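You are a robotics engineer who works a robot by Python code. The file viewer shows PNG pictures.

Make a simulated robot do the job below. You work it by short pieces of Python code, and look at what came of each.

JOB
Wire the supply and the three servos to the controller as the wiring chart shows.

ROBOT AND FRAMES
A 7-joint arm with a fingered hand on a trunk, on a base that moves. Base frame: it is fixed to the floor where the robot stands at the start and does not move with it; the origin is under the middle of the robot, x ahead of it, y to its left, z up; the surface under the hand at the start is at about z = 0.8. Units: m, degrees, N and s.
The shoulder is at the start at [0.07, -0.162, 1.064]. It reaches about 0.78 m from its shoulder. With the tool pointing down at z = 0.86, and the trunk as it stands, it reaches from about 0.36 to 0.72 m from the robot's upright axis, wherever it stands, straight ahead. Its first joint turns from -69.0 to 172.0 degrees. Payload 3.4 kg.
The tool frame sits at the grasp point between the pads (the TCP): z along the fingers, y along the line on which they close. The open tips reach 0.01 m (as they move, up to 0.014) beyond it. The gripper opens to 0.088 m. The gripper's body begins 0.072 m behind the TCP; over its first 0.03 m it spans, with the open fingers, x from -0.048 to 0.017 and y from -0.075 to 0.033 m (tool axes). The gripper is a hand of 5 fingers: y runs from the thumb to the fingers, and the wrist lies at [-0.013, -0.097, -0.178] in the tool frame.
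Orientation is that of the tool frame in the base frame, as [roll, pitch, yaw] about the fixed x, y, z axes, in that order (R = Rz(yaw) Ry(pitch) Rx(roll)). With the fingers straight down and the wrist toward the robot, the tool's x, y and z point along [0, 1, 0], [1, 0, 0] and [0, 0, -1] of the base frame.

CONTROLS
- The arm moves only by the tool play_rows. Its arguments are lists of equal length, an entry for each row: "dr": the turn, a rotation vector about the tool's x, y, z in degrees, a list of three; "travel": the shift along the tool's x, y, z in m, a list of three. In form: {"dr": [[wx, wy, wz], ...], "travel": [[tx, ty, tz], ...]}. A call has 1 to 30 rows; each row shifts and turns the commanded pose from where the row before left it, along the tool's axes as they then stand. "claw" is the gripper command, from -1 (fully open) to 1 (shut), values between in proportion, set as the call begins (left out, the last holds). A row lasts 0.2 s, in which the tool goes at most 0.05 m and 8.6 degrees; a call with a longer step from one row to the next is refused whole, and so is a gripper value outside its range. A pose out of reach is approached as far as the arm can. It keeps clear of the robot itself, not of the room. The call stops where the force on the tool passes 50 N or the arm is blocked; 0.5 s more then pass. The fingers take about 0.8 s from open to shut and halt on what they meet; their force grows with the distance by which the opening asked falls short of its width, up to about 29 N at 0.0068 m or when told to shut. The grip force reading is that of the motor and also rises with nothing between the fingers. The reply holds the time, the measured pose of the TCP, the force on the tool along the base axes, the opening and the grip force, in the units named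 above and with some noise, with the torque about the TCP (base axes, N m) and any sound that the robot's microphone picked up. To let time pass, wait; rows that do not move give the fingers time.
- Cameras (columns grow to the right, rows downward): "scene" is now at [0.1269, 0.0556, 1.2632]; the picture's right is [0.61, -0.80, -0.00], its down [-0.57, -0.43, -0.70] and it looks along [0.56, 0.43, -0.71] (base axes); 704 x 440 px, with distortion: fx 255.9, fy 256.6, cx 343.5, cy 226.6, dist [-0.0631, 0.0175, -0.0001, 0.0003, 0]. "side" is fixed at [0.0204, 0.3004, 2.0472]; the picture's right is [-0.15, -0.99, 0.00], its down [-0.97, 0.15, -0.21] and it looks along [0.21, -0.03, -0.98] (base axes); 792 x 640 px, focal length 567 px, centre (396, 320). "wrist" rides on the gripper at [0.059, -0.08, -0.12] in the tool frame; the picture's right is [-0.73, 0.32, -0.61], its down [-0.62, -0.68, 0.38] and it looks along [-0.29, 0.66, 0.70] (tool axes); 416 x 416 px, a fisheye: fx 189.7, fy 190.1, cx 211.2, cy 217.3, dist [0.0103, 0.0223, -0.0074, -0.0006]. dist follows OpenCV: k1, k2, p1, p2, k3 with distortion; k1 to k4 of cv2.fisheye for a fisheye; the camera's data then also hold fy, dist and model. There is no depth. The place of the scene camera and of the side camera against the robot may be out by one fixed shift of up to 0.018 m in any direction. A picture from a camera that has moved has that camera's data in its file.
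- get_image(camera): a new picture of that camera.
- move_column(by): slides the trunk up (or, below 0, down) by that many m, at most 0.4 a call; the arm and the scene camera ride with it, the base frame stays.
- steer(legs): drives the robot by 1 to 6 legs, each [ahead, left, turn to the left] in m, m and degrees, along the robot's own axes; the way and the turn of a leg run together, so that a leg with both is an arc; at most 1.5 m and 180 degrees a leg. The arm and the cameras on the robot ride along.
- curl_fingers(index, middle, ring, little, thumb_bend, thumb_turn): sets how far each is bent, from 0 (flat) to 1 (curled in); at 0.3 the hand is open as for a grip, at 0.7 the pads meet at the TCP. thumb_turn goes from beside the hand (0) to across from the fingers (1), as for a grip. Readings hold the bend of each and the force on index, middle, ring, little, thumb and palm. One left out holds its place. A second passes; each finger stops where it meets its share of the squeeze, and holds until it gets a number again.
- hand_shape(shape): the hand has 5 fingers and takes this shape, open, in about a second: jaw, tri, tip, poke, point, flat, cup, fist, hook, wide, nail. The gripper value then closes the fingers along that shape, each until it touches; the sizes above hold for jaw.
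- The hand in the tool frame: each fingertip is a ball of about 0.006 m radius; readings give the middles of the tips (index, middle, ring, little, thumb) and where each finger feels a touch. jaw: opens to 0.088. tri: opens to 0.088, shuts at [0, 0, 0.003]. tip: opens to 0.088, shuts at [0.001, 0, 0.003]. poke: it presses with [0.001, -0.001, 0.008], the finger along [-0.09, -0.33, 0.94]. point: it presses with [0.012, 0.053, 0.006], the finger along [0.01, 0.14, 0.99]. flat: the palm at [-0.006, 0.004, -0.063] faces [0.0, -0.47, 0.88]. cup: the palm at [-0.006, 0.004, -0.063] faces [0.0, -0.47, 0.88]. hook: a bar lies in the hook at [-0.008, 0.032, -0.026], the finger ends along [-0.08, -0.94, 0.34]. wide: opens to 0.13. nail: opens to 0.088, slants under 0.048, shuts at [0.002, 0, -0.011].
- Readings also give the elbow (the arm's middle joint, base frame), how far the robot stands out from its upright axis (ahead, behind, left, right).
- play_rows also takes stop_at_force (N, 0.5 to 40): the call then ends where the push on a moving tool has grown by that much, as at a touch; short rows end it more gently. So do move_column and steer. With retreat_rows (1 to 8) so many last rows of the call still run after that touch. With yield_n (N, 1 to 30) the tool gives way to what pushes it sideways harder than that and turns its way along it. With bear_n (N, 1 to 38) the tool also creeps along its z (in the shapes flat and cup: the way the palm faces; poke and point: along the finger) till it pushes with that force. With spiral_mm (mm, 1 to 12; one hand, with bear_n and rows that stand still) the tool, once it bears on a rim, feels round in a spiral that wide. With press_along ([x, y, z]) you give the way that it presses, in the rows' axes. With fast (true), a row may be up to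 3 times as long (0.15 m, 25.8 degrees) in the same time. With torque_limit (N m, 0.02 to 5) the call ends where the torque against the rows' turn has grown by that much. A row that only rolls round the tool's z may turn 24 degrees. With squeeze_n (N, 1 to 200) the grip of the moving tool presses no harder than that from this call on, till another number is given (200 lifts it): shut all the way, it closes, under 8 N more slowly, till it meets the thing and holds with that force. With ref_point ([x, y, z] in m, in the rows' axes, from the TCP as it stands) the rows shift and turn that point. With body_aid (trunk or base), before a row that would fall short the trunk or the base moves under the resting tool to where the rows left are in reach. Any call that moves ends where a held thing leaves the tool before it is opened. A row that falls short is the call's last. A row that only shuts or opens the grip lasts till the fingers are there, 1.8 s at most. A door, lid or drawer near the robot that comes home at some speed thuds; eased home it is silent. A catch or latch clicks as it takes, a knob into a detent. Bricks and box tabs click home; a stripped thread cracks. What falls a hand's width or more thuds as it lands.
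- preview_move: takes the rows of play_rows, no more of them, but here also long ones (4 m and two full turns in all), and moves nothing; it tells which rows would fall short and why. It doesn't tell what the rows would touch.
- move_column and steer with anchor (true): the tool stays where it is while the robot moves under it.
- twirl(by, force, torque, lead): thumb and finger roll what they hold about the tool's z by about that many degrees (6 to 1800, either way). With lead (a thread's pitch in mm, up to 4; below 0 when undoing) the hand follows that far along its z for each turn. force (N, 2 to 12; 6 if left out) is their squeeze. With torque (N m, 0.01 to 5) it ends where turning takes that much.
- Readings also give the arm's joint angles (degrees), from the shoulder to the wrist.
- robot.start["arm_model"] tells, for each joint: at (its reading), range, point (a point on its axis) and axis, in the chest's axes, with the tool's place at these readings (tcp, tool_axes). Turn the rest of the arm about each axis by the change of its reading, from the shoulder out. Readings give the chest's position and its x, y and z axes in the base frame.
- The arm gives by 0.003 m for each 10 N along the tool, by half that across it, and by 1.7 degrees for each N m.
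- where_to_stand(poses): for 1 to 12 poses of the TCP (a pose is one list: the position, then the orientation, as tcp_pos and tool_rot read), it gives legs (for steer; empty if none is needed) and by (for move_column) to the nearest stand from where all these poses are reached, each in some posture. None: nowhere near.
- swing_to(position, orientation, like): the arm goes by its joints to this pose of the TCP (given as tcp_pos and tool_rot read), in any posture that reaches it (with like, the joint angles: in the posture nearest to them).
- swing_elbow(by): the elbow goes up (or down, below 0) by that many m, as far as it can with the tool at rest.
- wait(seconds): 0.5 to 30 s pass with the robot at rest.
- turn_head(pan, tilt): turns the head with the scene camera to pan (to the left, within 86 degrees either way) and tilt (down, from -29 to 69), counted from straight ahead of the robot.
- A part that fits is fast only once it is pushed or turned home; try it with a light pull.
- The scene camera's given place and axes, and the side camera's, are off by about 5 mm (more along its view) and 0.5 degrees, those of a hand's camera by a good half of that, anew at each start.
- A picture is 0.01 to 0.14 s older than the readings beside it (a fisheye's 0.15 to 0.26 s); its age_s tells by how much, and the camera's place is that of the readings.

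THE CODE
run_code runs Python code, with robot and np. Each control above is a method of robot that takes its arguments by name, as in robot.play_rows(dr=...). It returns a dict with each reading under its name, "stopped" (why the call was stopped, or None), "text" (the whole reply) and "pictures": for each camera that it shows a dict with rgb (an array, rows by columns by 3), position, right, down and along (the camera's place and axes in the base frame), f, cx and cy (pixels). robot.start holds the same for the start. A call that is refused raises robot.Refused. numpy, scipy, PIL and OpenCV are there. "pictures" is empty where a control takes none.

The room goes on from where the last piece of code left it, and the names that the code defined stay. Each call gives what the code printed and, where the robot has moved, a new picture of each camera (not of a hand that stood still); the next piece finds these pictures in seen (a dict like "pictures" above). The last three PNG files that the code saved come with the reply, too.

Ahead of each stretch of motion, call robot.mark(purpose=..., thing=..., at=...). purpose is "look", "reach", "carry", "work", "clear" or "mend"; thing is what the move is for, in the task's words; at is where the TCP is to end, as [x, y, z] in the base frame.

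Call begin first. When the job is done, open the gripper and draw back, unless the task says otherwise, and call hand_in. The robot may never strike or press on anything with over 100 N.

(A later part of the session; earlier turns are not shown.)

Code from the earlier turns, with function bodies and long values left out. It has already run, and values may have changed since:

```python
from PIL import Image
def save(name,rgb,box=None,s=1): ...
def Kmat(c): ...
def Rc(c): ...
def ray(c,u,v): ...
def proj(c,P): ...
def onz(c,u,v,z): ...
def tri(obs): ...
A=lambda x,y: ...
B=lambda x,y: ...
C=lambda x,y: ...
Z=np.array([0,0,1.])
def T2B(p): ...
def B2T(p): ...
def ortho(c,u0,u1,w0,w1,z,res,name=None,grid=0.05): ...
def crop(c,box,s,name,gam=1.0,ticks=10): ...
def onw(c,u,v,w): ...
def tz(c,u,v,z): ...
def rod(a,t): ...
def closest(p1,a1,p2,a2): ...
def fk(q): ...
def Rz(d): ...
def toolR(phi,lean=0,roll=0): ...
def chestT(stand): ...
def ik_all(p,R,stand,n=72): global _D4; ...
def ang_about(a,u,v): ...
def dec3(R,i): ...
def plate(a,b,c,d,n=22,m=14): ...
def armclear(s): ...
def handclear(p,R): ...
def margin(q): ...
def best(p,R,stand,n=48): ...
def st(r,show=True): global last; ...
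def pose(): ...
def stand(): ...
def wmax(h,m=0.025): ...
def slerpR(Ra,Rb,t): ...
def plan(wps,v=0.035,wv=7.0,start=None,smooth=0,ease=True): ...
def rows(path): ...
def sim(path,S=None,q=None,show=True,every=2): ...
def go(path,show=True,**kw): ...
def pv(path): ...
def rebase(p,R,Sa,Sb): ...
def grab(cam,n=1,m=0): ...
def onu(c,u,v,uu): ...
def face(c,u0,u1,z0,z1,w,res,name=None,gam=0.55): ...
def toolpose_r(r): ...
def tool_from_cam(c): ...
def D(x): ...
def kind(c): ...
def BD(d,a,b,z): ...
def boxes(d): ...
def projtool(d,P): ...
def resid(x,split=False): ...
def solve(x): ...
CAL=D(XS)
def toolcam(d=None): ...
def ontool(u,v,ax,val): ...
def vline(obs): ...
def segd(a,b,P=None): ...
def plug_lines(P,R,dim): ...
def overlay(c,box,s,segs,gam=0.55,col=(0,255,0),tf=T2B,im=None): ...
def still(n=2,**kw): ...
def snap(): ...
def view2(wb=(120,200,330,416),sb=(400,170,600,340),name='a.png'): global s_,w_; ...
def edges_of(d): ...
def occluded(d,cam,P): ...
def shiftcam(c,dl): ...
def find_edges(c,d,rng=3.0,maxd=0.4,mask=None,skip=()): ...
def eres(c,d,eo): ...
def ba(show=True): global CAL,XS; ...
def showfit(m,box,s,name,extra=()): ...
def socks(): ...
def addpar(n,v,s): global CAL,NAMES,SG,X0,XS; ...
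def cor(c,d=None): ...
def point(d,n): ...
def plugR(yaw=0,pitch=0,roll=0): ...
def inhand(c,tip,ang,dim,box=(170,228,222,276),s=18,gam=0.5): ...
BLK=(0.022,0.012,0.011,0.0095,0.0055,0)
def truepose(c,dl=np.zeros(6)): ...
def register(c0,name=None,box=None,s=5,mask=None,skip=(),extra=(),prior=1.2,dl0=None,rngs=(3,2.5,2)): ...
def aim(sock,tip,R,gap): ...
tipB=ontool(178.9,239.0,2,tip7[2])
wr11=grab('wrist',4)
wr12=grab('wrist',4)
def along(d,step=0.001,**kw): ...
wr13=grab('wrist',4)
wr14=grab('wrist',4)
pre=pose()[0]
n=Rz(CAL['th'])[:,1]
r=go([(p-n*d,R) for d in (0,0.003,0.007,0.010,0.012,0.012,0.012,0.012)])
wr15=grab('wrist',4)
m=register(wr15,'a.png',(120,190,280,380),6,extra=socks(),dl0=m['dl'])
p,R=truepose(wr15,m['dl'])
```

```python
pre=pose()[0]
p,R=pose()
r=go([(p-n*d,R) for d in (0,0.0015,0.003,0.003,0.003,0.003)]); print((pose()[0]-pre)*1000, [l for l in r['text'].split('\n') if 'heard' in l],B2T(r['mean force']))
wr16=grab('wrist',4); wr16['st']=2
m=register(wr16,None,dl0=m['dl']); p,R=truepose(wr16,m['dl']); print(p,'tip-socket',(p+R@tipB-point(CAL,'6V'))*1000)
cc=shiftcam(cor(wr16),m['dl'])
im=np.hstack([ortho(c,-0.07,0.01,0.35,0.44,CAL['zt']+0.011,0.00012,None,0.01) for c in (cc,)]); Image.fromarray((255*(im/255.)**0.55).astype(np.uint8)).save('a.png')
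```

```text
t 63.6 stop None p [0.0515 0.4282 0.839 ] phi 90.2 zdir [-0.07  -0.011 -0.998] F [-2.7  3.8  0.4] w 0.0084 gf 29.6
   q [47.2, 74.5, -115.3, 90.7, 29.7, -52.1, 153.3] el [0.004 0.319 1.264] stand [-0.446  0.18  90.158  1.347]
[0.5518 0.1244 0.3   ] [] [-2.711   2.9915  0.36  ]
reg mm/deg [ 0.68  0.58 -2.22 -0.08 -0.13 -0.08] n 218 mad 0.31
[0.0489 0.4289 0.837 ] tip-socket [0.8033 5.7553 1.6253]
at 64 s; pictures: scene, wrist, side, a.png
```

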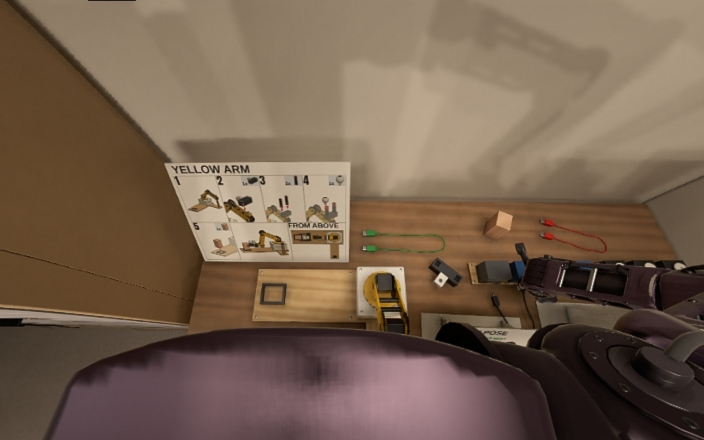

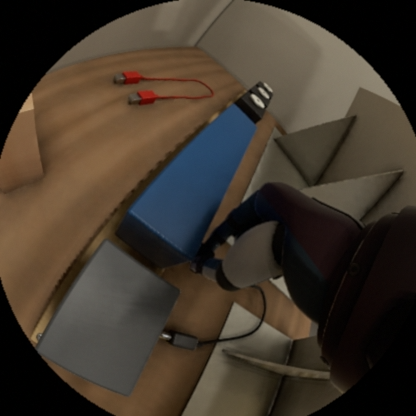

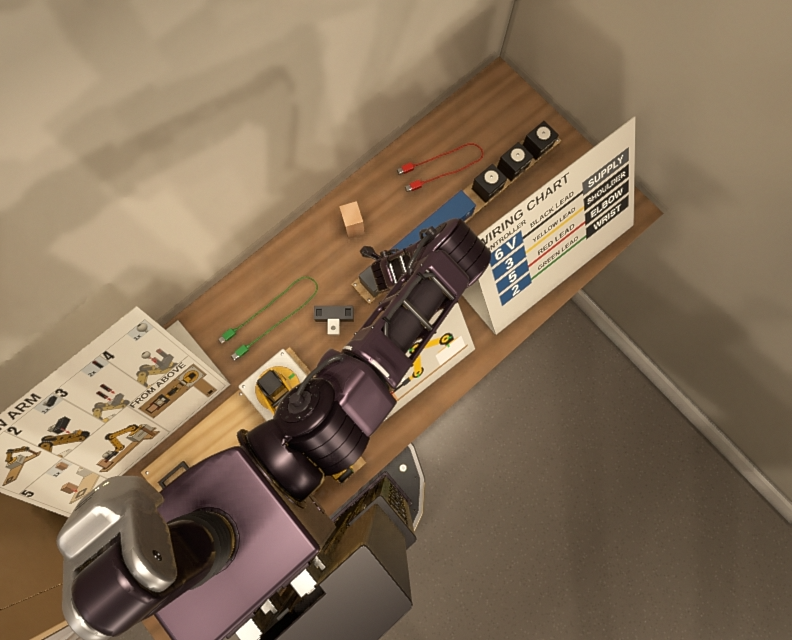

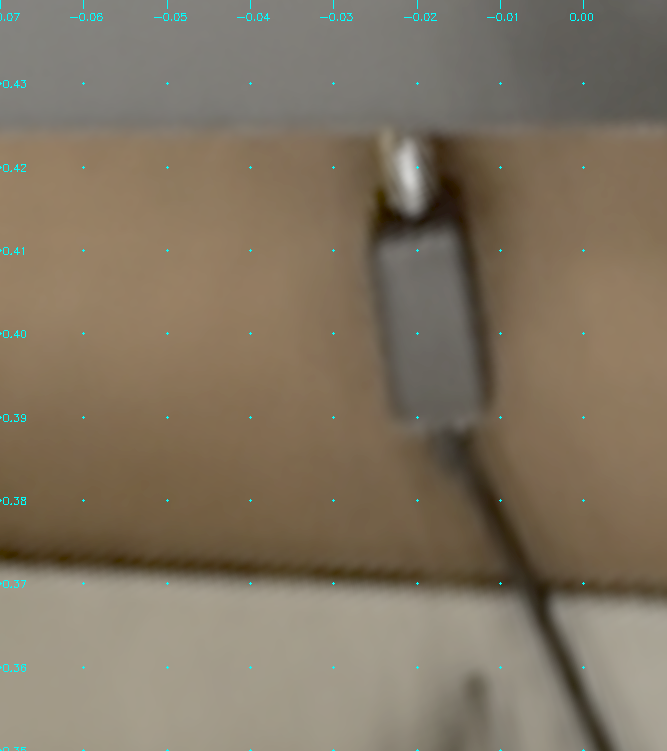

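```python
def heard(r): return [l for l in r['text'].split('\n') if 'heard' in l]
p,R=truepose(wr16,m['dl'])
Pc=np.array([-0.0183,0.4008,CAL['zt']+0.0055]); phi=96.5
Rg=toolR(94,7,0); dirn=Rz(phi)[:,0]
PIN=np.array([0.0004,-0.0003,0.0027])
g=Pc-0.0025*dirn; g[2]=CAL['zt']+0.0063; tg=g-Rg@PIN; print(tg)
path=plan([(p+[0,-0.003,0.03],R),(tg+[0.01,0.003,0.055],Rg),(tg+[0,0,0.022],Rg)],start=(p+n*0.002,R),v=0.02,smooth=8); sim(path,every=1)
print(handclear(tg,Rg))
```

```text
[-0.0177  0.3983  0.8104]
0 [0.049 0.429 0.847] err 0.000 [  48.   75. -115.   92.   30.  -53.  152.] el [0.01 0.32 1.27] arm 0.062 hand 0.053
1 [0.044 0.424 0.864] err 0.000 [  50.   78. -115.   97.   30.  -56.  151.] el [0.01 0.31 1.28] arm 0.068 hand 0.049
2 [0.027 0.416 0.866] err 0.000 [  50.   78. -115.  101.   29.  -62.  152.] el [0.01 0.31 1.28] arm 0.063 hand 0.042
3 [0.009 0.408 0.866] err 0.000 [  49.   76. -116.  105.   28.  -67.  153.] el [0.01 0.32 1.27] arm 0.057 hand 0.035
4 [-0.007  0.402  0.859] err 0.000 [  48.   74. -117.  106.   27.  -70.  155.] el [0.   0.33 1.26] arm 0.047 hand 0.028
5 [-0.015  0.399  0.842] err 0.000 [  46.   70. -117.  103.   26.  -70.  158.] el [-0.    0.33  1.25] arm 0.034 hand 0.024
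6 [-0.018  0.398  0.832] err 0.000 [  45.   69. -117.  101.   26.  -69.  159.] el [-0.01  0.34  1.24] arm 0.029 hand 0.023
0.02298621261840028
at 64 s; pictures: none, as the robot has not moved
```

```python
robot.mark(purpose='reach',thing='black lead, second plug',at=T2B(tg).tolist())
path=[(p,R),(p+n*0.002,R)]+path
r=go(path,claw=0.42); print(heard(r))
wr17=grab('wrist',5); wr17['st']=2
m=register(wr17,'a.png',(60,60,300,340),4,extra=socks()+plug_lines(Pc,Rz(phi),BLK),dl0=np.array([0,0,-0.002,0,0,0])); p,R=truepose(wr17,m['dl']); print(p)
cc=shiftcam(cor(wr17),m['dl'])
Image.fromarray(overlay(cc,(150,150,260,290),8,plug_lines(Pc,Rz(phi),BLK)+plug_lines(point(CAL,'6V')+[0.0012,0.0065-0.0205,0.001],Rz(90.5),BLK),gam=0.45)).save('b.png')
```

```text
t 65.8 stop None p [-0.0151  0.394   0.8332] phi 94.0 zdir [ 0.012 -0.123 -0.992] F [ 0.1 -0.3  0.4] w 0.0265 gf 0.0
   q [45.5, 69.1, -117.9, 102.1, 26.0, -69.9, 159.1] el [-0.007  0.335  1.243] stand [-0.445  0.177 90.146  1.347]
[]
reg mm/deg [ 1.61 -0.1  -1.51  0.07 -0.43  0.02] n 203 mad 0.28
[-0.0155  0.3958  0.8317]
at 66 s; pictures: scene, wrist, side, a.png, b.png
```

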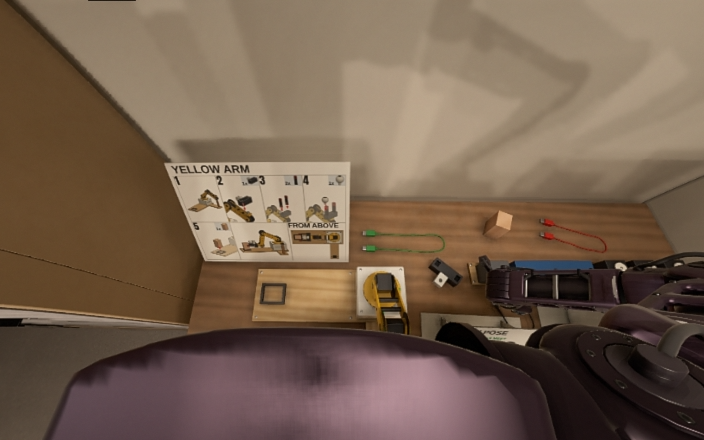

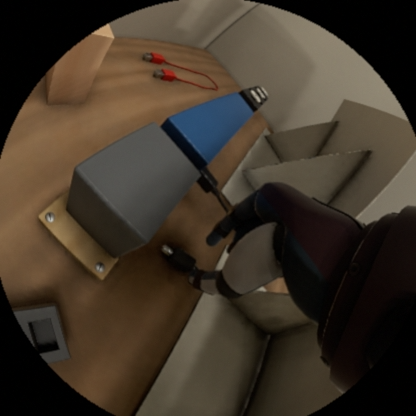

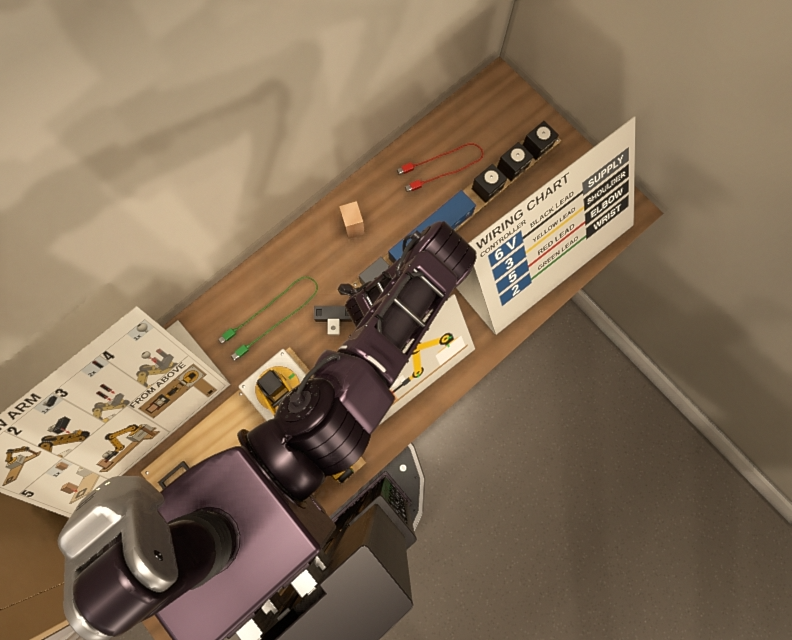

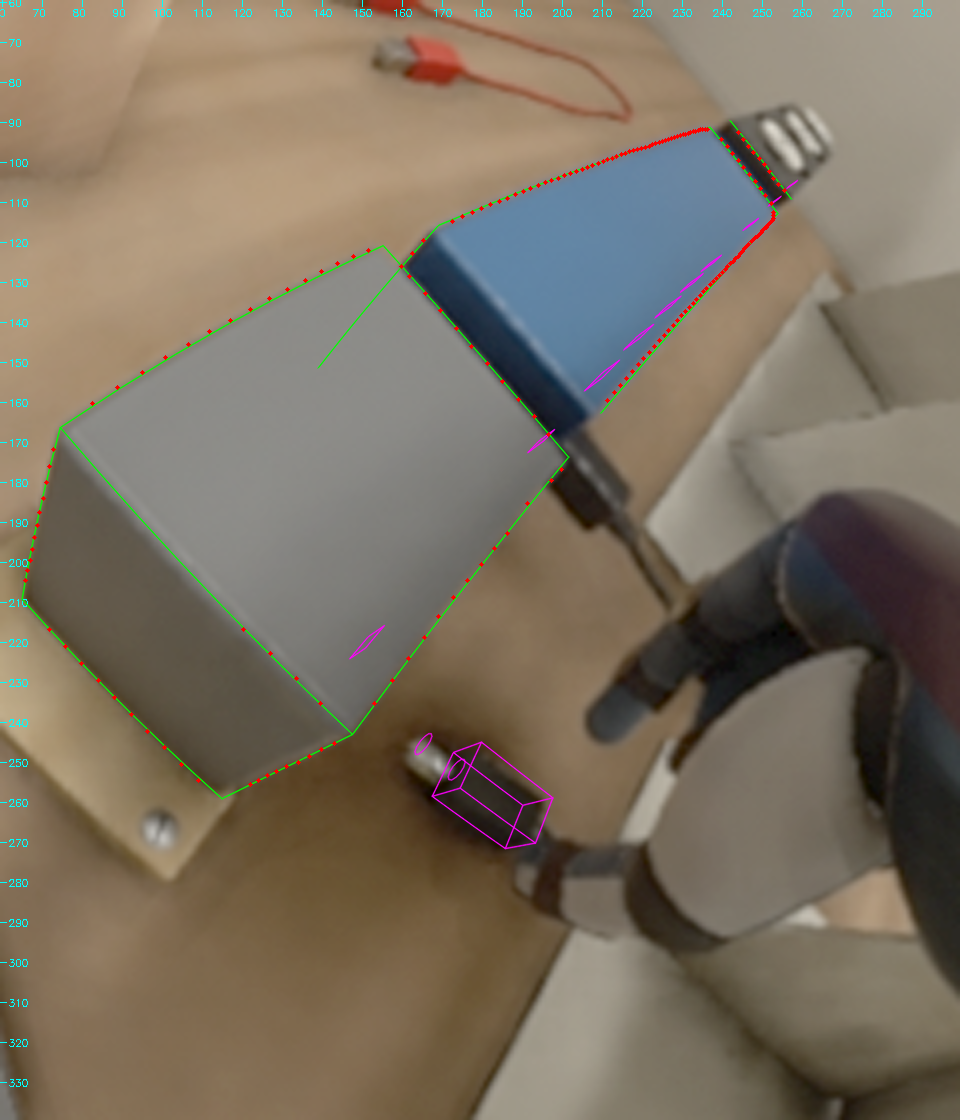

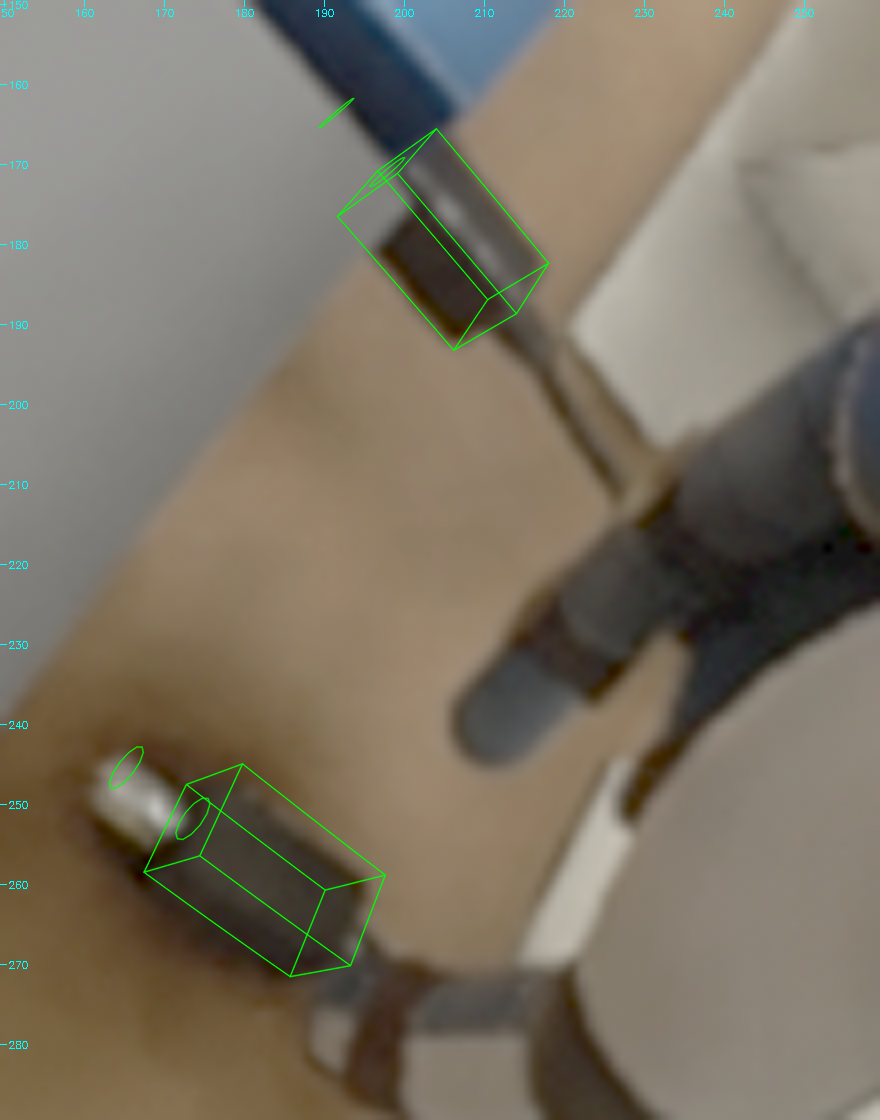

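```python
dl=m['dl'].copy(); dl[2]=0; cc=shiftcam(cor(wr17),dl); p,R=truepose(wr17,dl)
zc=CAL['zt']+0.0055
tipw=tz(cc,162.6,247.7,zc); rear=tz(cc,195.3,261.3,zc+0.0055); print(tipw,rear)
phi=96; dirn=Rz(phi)[:,0]; Pc=tipw-dirn*0.0205; print(Pc, rear+dirn*0.011+Rz(phi)[:,1]*0.0055)
Image.fromarray(overlay(cc,(150,230,210,285),14,plug_lines(Pc,Rz(phi),BLK),gam=0.4)).save('a.png')
Rg=toolR(95,7,0); g=Pc-0.0025*dirn; g[2]=CAL['zt']+0.0063; tg=g-Rg@PIN; print(p,tg)
path=plan([(tg+[0,0,0.009],Rg),(tg-[0,0,0.005],Rg)],start=(p,R),v=0.004,ease=False)
r=go(path,stop_at_force=2.5); print(r['finger forces'])
wr18=grab('wrist',5); wr18['st']=2
m=register(wr18,None,dl0=m['dl']); print(truepose(wr18)[0])
crop(wr18,(160,215,230,290),12,'b.png',0.4,5);
```

```text
[-0.0232  0.4214  0.8069] [-0.0138  0.3906  0.8124]
[-0.021   0.4011  0.8069] [-0.0204  0.401   0.8124]
[-0.0155  0.3958  0.8332] [-0.0205  0.3985  0.8104]
t 68.1 stop stopped in row 8: the force on the tool changed by as much as was asked; the commanded pose now lies on the row's line, as far along as the tool got p [-0.0198  0.3981  0.8095] phi 95.0 zdir [ 0.002 -0.124 -0.992] F [-0.2  0.5  2. ] w 0.0264 gf 0.0
   q [42.8, 65.2, -117.2, 96.9, 25.6, -67.3, 159.6] el [-0.019  0.345  1.226] stand [-0.446  0.177 90.146  1.347]
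clock: 68.1
tcp_pos: [0.3259, 0.2295, 0.8095]
tool_rot: [-179.5, 7.1, 37.3]
wrist_force: [0.3, 0.4, 2.0]
wrist_torque: [-0.05, -0.01, 0.01]
width: 0.0264
finger_force: 0.0
shape: tip
bend: [0.58, 0.93, 0.95, 0.96, 0.58, 1.0]
finger forces: [1.4, 0.0, 0.0, 0.0, 0.3, 0.0]
fingertips: [[-0.0002, 0.0188, 0.003], [-0.0072, -0.0035, -0.0402], [-0.0207, -0.0067, -0.0457], [-0.0314, -0.0066, -0.0519], [-0.0006, -0.0202, 0.0031]]
touch: [[0.0033, 0.0196, 0.0098], -, -, -, [0.0024, -0.0219, 0.0094]]
joint angles: [42.8, 65.2, -117.2, 96.9, 25.6, -67.3, 159.6]
elbow: [0.2817, 0.2003, 1.226]
joints allow a turn about the tool's z of: [60.0, -90.0]
trunk travel left (down, up): [-0.833, 0.107]
robot x, y, heading: [-0.0904, 0.4697, 32.3]
stands out: [0.305, 0.261, 0.261, 0.503]
chest position: [-0.0885, 0.4712, 1.3471]
chest axes: [[0.8439, 0.5365, 0.0002], [-0.5365, 0.8439, 0.0021], [0.001, -0.0018, 1.0]]
head pan, tilt: [0.0, 65.9]
stopped in row 8: the force on the tool changed by as much as was asked; the commanded pose now lies on the row's line, as far along as the tool got
[1.4, 0.0, 0.0, 0.0, 0.3, 0.0]
reg mm/deg [ 2.98  0.84 -2.21 -0.    0.02 -0.07] n 179 mad 0.13
[-0.0241  0.3985  0.8108]
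at 68 s; pictures: scene, wrist, side, a.png, b.png
```

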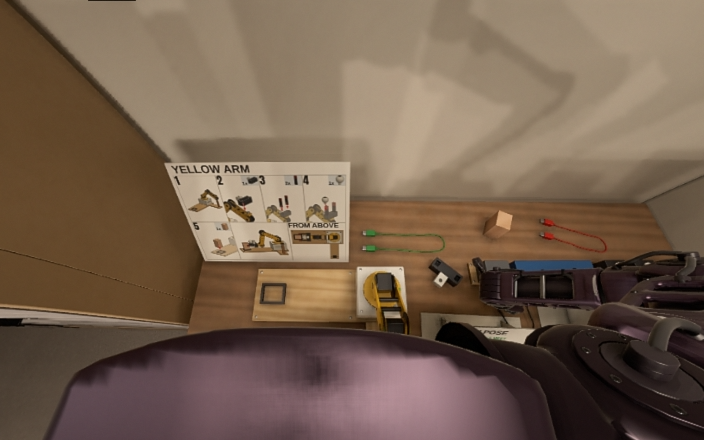

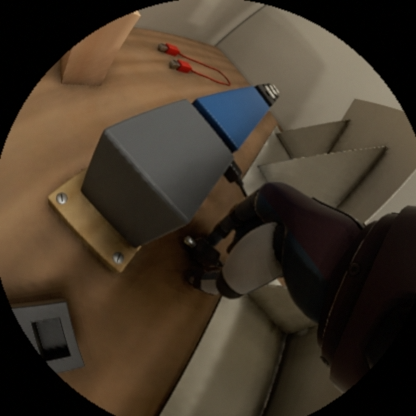

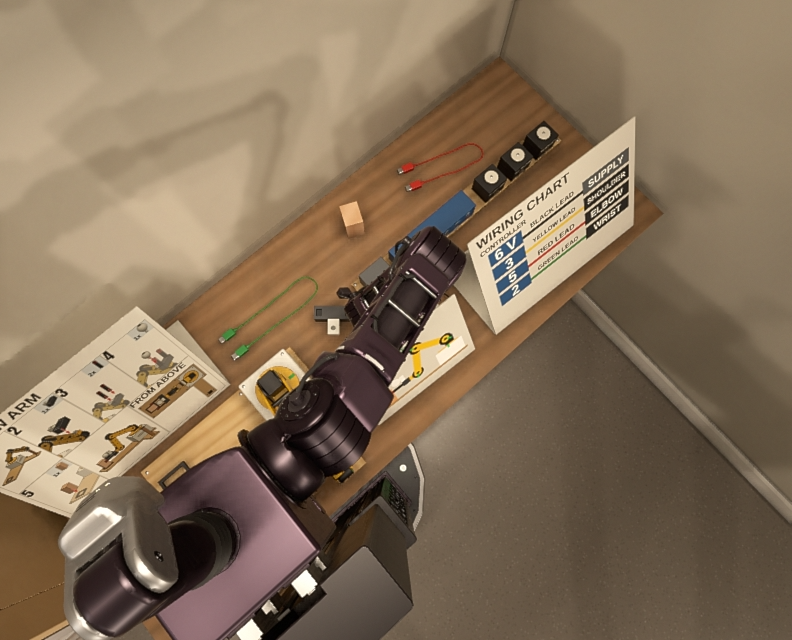

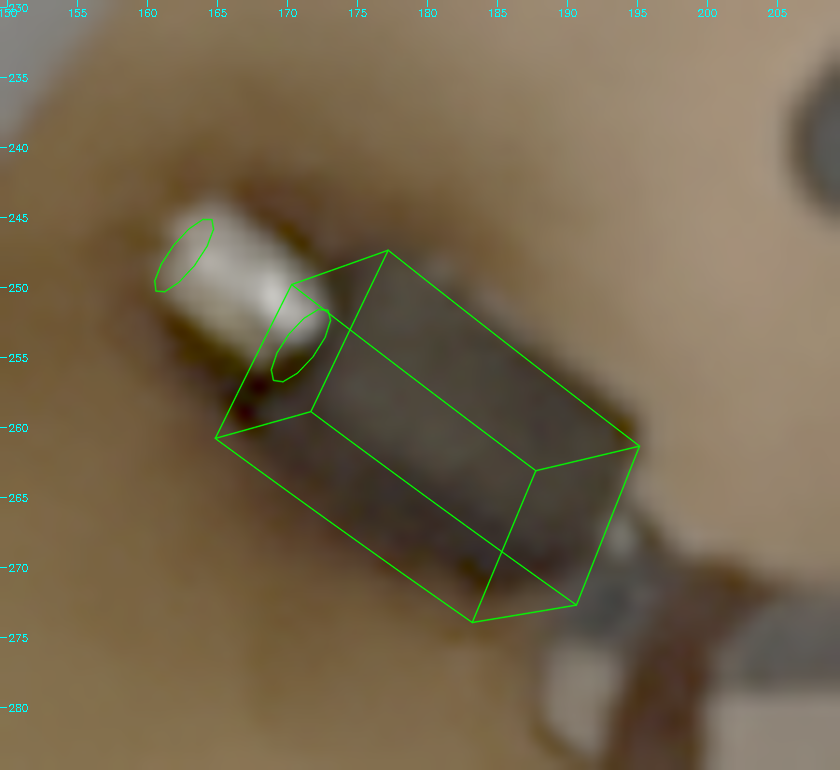

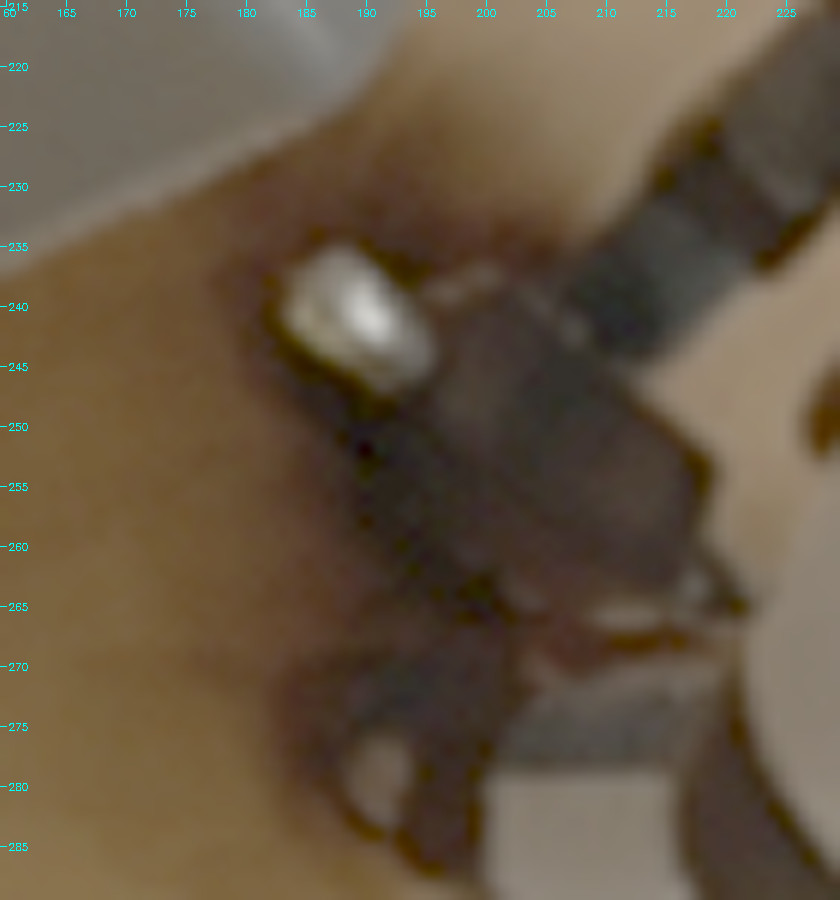

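```python
def intool(px,R,h):
    "point seen at px that lies h below the TCP, in the tool frame"
    c=toolcam(); d=ray(c,*px); up=R.T@Z; return c['position']+d*(-h-up@c['position'])/(up@d)
p,R=pose(); t_=intool((185.6,238.8),R,0.0101-0.0055); print(t_)
dirn=Rz(95)[:,0]; back=0.0245-t_[0]; print(back)
path=[(p,R),(p-dirn*back+[0,0,0.0007],R)]
r=go(path); r=still(1,claw=1,squeeze_n=25); print(r['fingertips'],r.get('touch'),r['finger forces'])
wr19=grab('wrist',5); wr19['st']=2
crop(wr19,(160,215,230,290),12,'b.png',0.4,5);
```

```text
[0.0215 0.0015 0.0019]
0.002993853215447727
t 68.7 stop None p [-0.0189  0.3949  0.8122] phi 95.0 zdir [ 0.002 -0.124 -0.992] F [-0.4 -0.   0.3] w 0.0263 gf 0.0
   q [42.5, 65.6, -117.3, 97.4, 25.2, -67.3, 160.0] el [-0.017  0.34   1.227] stand [-0.445  0.177 90.146  1.347]
t 70.2 stop None p [-0.0189  0.3949  0.8122] phi 95.0 zdir [ 0.002 -0.126 -0.992] F [ 0.8 -0.4 -0.1] w 0.0081 gf 25.2
   q [42.5, 65.6, -117.3, 97.4, 25.2, -67.3, 159.9] el [-0.017  0.34   1.227] stand [-0.445  0.177 90.146  1.347]
[[0.0025, 0.0098, 0.0037], [-0.0072, -0.0027, -0.0449], [-0.0214, -0.0059, -0.05], [-0.0301, -0.007, -0.0561], [-0.0051, -0.0094, 0.0017]] [[0.0009, 0.0067, 0.0034], None, None, None, [-0.004, -0.0057, 0.0022]] [24.2, 0.1, 0.0, 0.0, 24.3, 0.0]
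at 70 s; pictures: scene, wrist, side, b.png
```

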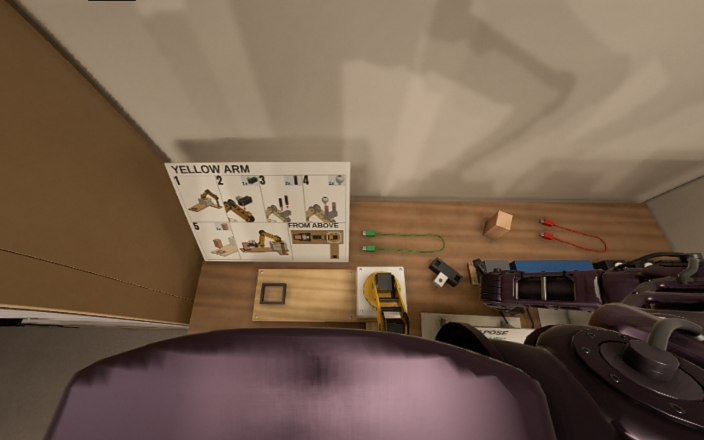

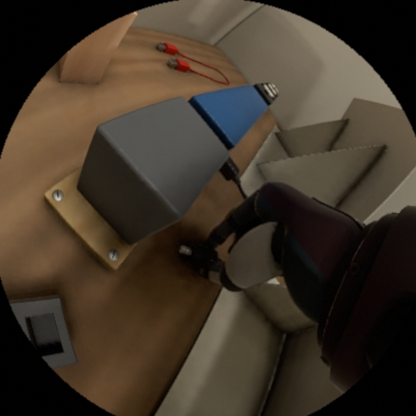

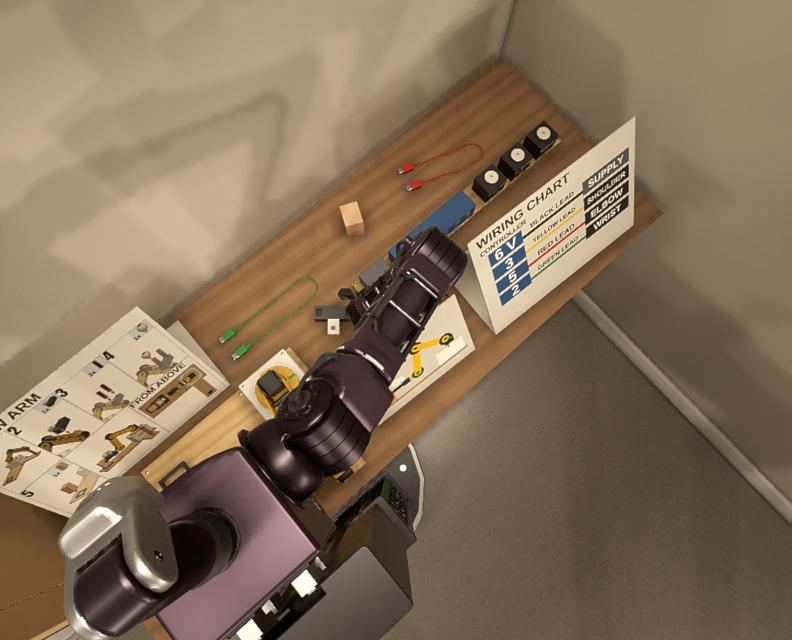

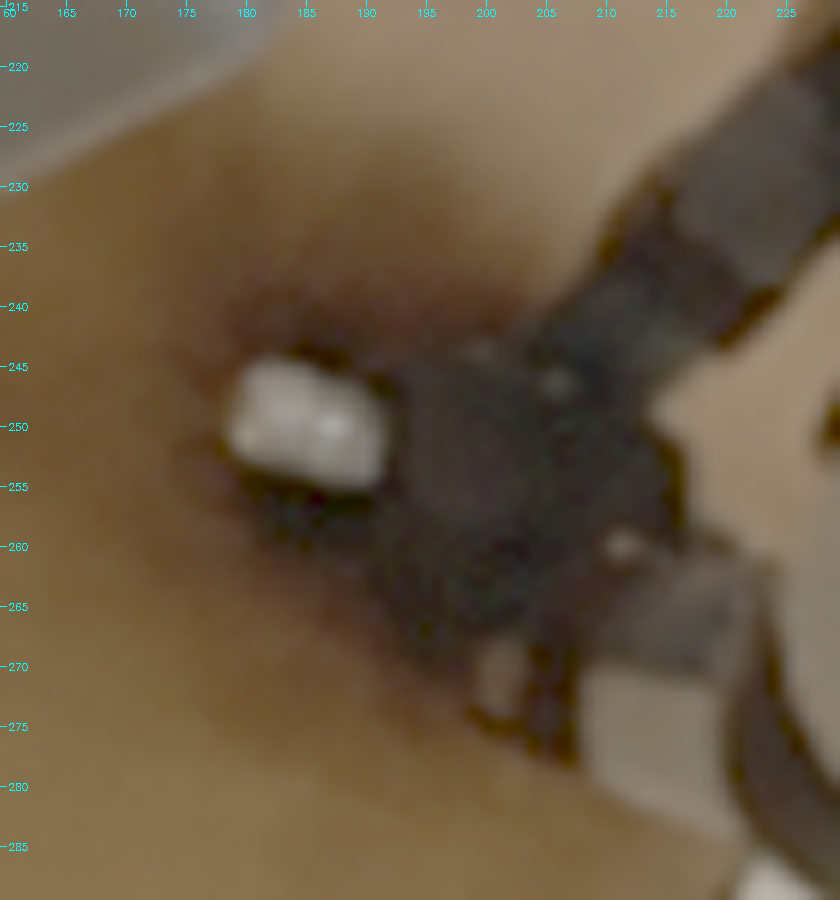

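```python
r=still(2,claw=1,squeeze_n=8); print(r['fingertips'],r.get('touch'),r['finger forces'])
wr20=grab('wrist',5); wr20['st']=2
crop(wr20,(160,215,230,290),12,'b.png',0.4,5);
```

```text
t 71.2 stop None p [-0.0189  0.3951  0.8123] phi 95.0 zdir [ 0.002 -0.126 -0.992] F [-0.4 -0.4  0.1] w 0.0083 gf 9.0
   q [42.6, 65.7, -117.3, 97.4, 25.2, -67.3, 159.9] el [-0.017  0.34   1.227] stand [-0.445  0.177 90.146  1.347]
[[-0.0003, 0.0111, 0.003], [-0.0068, -0.0031, -0.0487], [-0.0215, -0.0038, -0.0549], [-0.0308, -0.0051, -0.0593], [0.0042, -0.01, 0.0023]] [[0.0014, 0.0083, 0.0034], None, None, None, [0.003, -0.0055, 0.0039]] [9.4, 0.0, 0.1, 0.0, 9.5, 0.0]
at 71 s; pictures: scene, wrist, side, b.png
```

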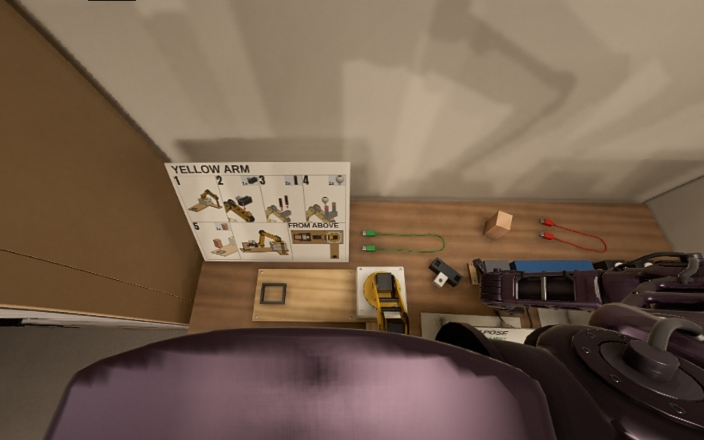

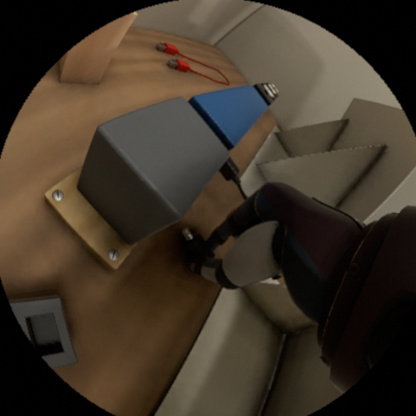

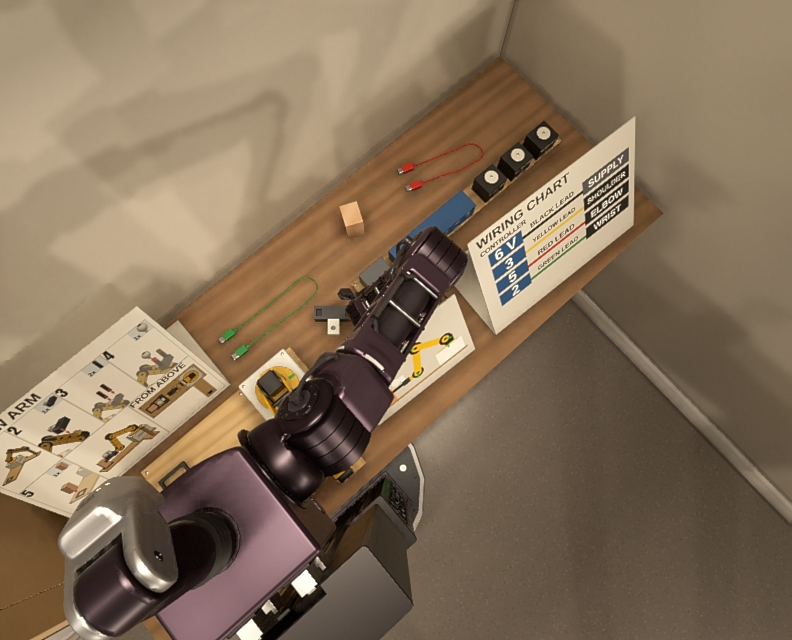

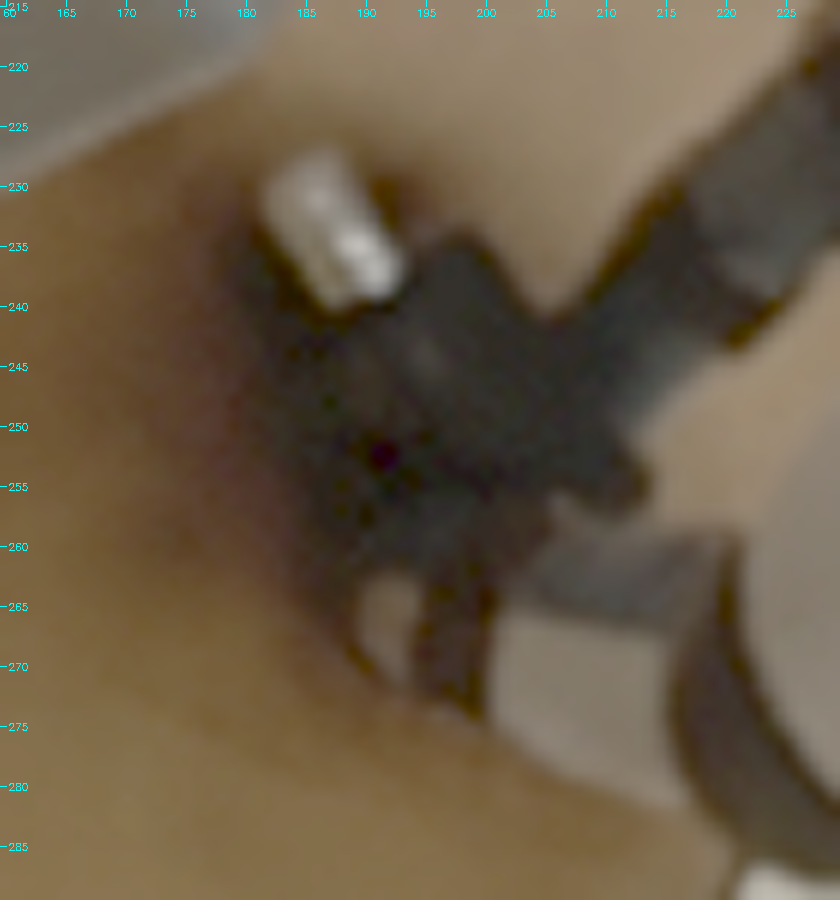

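```python
for k in range(2):
    r=still(3,squeeze_n=14); print(r['fingertips'][0],r['fingertips'][4],r['bend'],r['finger forces'])
wr20=grab('wrist',5); wr20['st']=2
crop(wr20,(160,215,230,290),12,'b.png',0.4,5);
```

```text
t 72.1 stop None p [-0.0188  0.3949  0.8124] phi 95.0 zdir [ 0.002 -0.124 -0.992] F [0.2 0.6 0.4] w 0.0086 gf 13.5
   q [42.6, 65.7, -117.3, 97.4, 25.2, -67.4, 159.9] el [-0.017  0.34   1.227] stand [-0.445  0.177 90.146  1.347]
[0.0026, 0.0118, 0.0036] [-0.0003, -0.0103, 0.0018] [0.65, 1.0, 1.0, 1.0, 0.67, 1.0] [13.8, 0.0, 0.1, 0.1, 13.7, 0.0]
t 73.0 stop None p [-0.0189  0.395   0.8123] phi 95.0 zdir [ 0.002 -0.126 -0.992] F [ 0.3  0.1 -0.3] w 0.0084 gf 14.4
   q [42.6, 65.7, -117.3, 97.4, 25.2, -67.3, 159.9] el [-0.017  0.34   1.227] stand [-0.445  0.177 90.146  1.347]
[0.0006, 0.0112, 0.0043] [0.0023, -0.0091, 0.003] [0.65, 1.0, 1.0, 1.0, 0.67, 1.0] [13.2, 0.0, 0.0, 0.0, 13.0, 0.1]
at 73 s; pictures: scene, wrist, side, b.png
```

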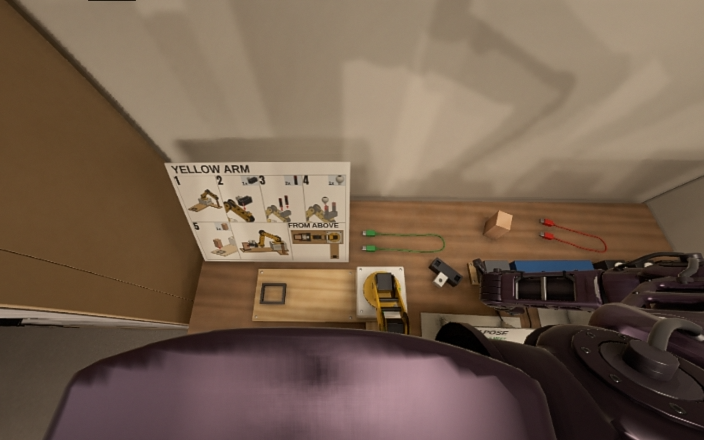

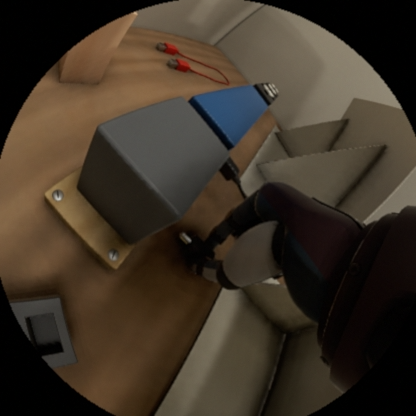

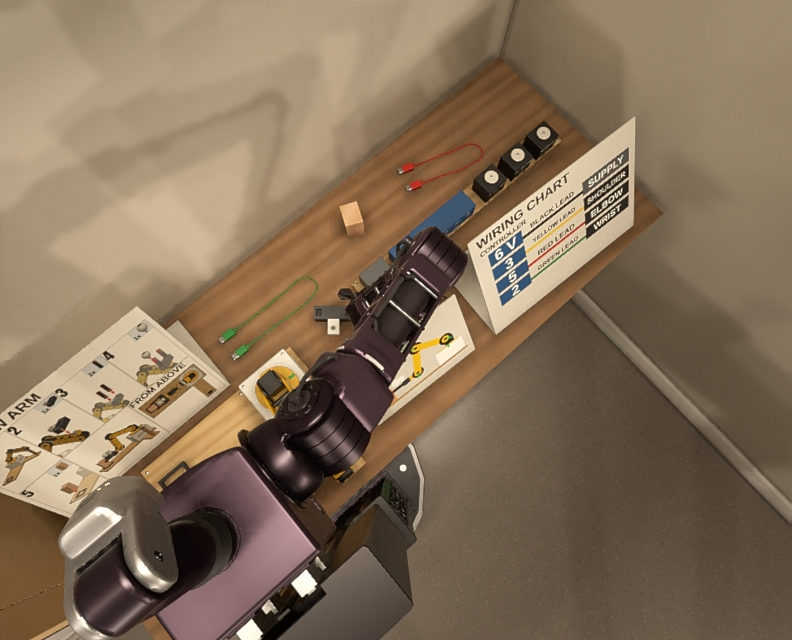

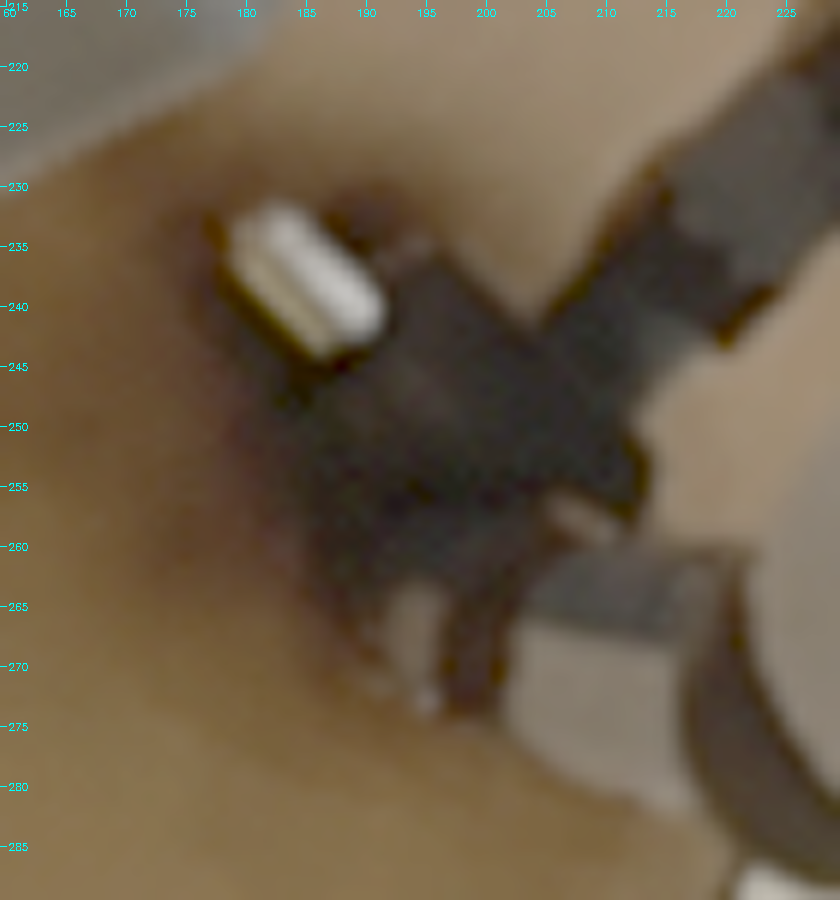

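```python
p,R=pose(); print(intool((181.0,233.8),R,0.0064))
robot.mark(purpose='carry',thing='black lead, second plug, to the supply',at=T2B([-0.025,0.425,0.838]).tolist())
Ri=toolR(90.5,7.2,0)
path=plan([(p+[0,0,0.012],R),(p+[-0.005,0.005,0.0255],Ri)],v=0.005,smooth=8); path+= [path[-1]]*3
r=go(path,squeeze_n=18); print(r['fingertips'][0],r['fingertips'][4],r['finger forces'])
wr21=grab('wrist',5); wr21['st']=2
m=register(wr21,'a.png',(60,100,300,340),4,extra=socks(),dl0=m['dl']); print(truepose(wr21,m['dl'])[0])
crop(wr21,(165,220,225,280),14,'b.png',0.4,5);
```

```text
[0.0264 0.0033 0.0031]
t 75.1 stop None p [-0.0251  0.3988  0.8376] phi 90.7 zdir [-0.004 -0.118 -0.993] F [-0.7  1.  -0.4] w 0.0084 gf 17.6
   q [45.1, 68.7, -115.0, 102.8, 29.3, -71.9, 159.2] el [-0.01   0.337  1.242] stand [-0.445  0.177 90.146  1.347]
[0.0007, 0.0095, 0.0029] [0.001, -0.0103, 0.0025] [17.7, 0.0, 0.0, 0.0, 17.6, 0.0]
reg mm/deg [ 0.66  0.42 -1.67 -0.02  0.05 -0.01] n 176 mad 0.19
[-0.0264  0.4018  0.8356]
at 75 s; pictures: scene, wrist, side, a.png, b.png
```

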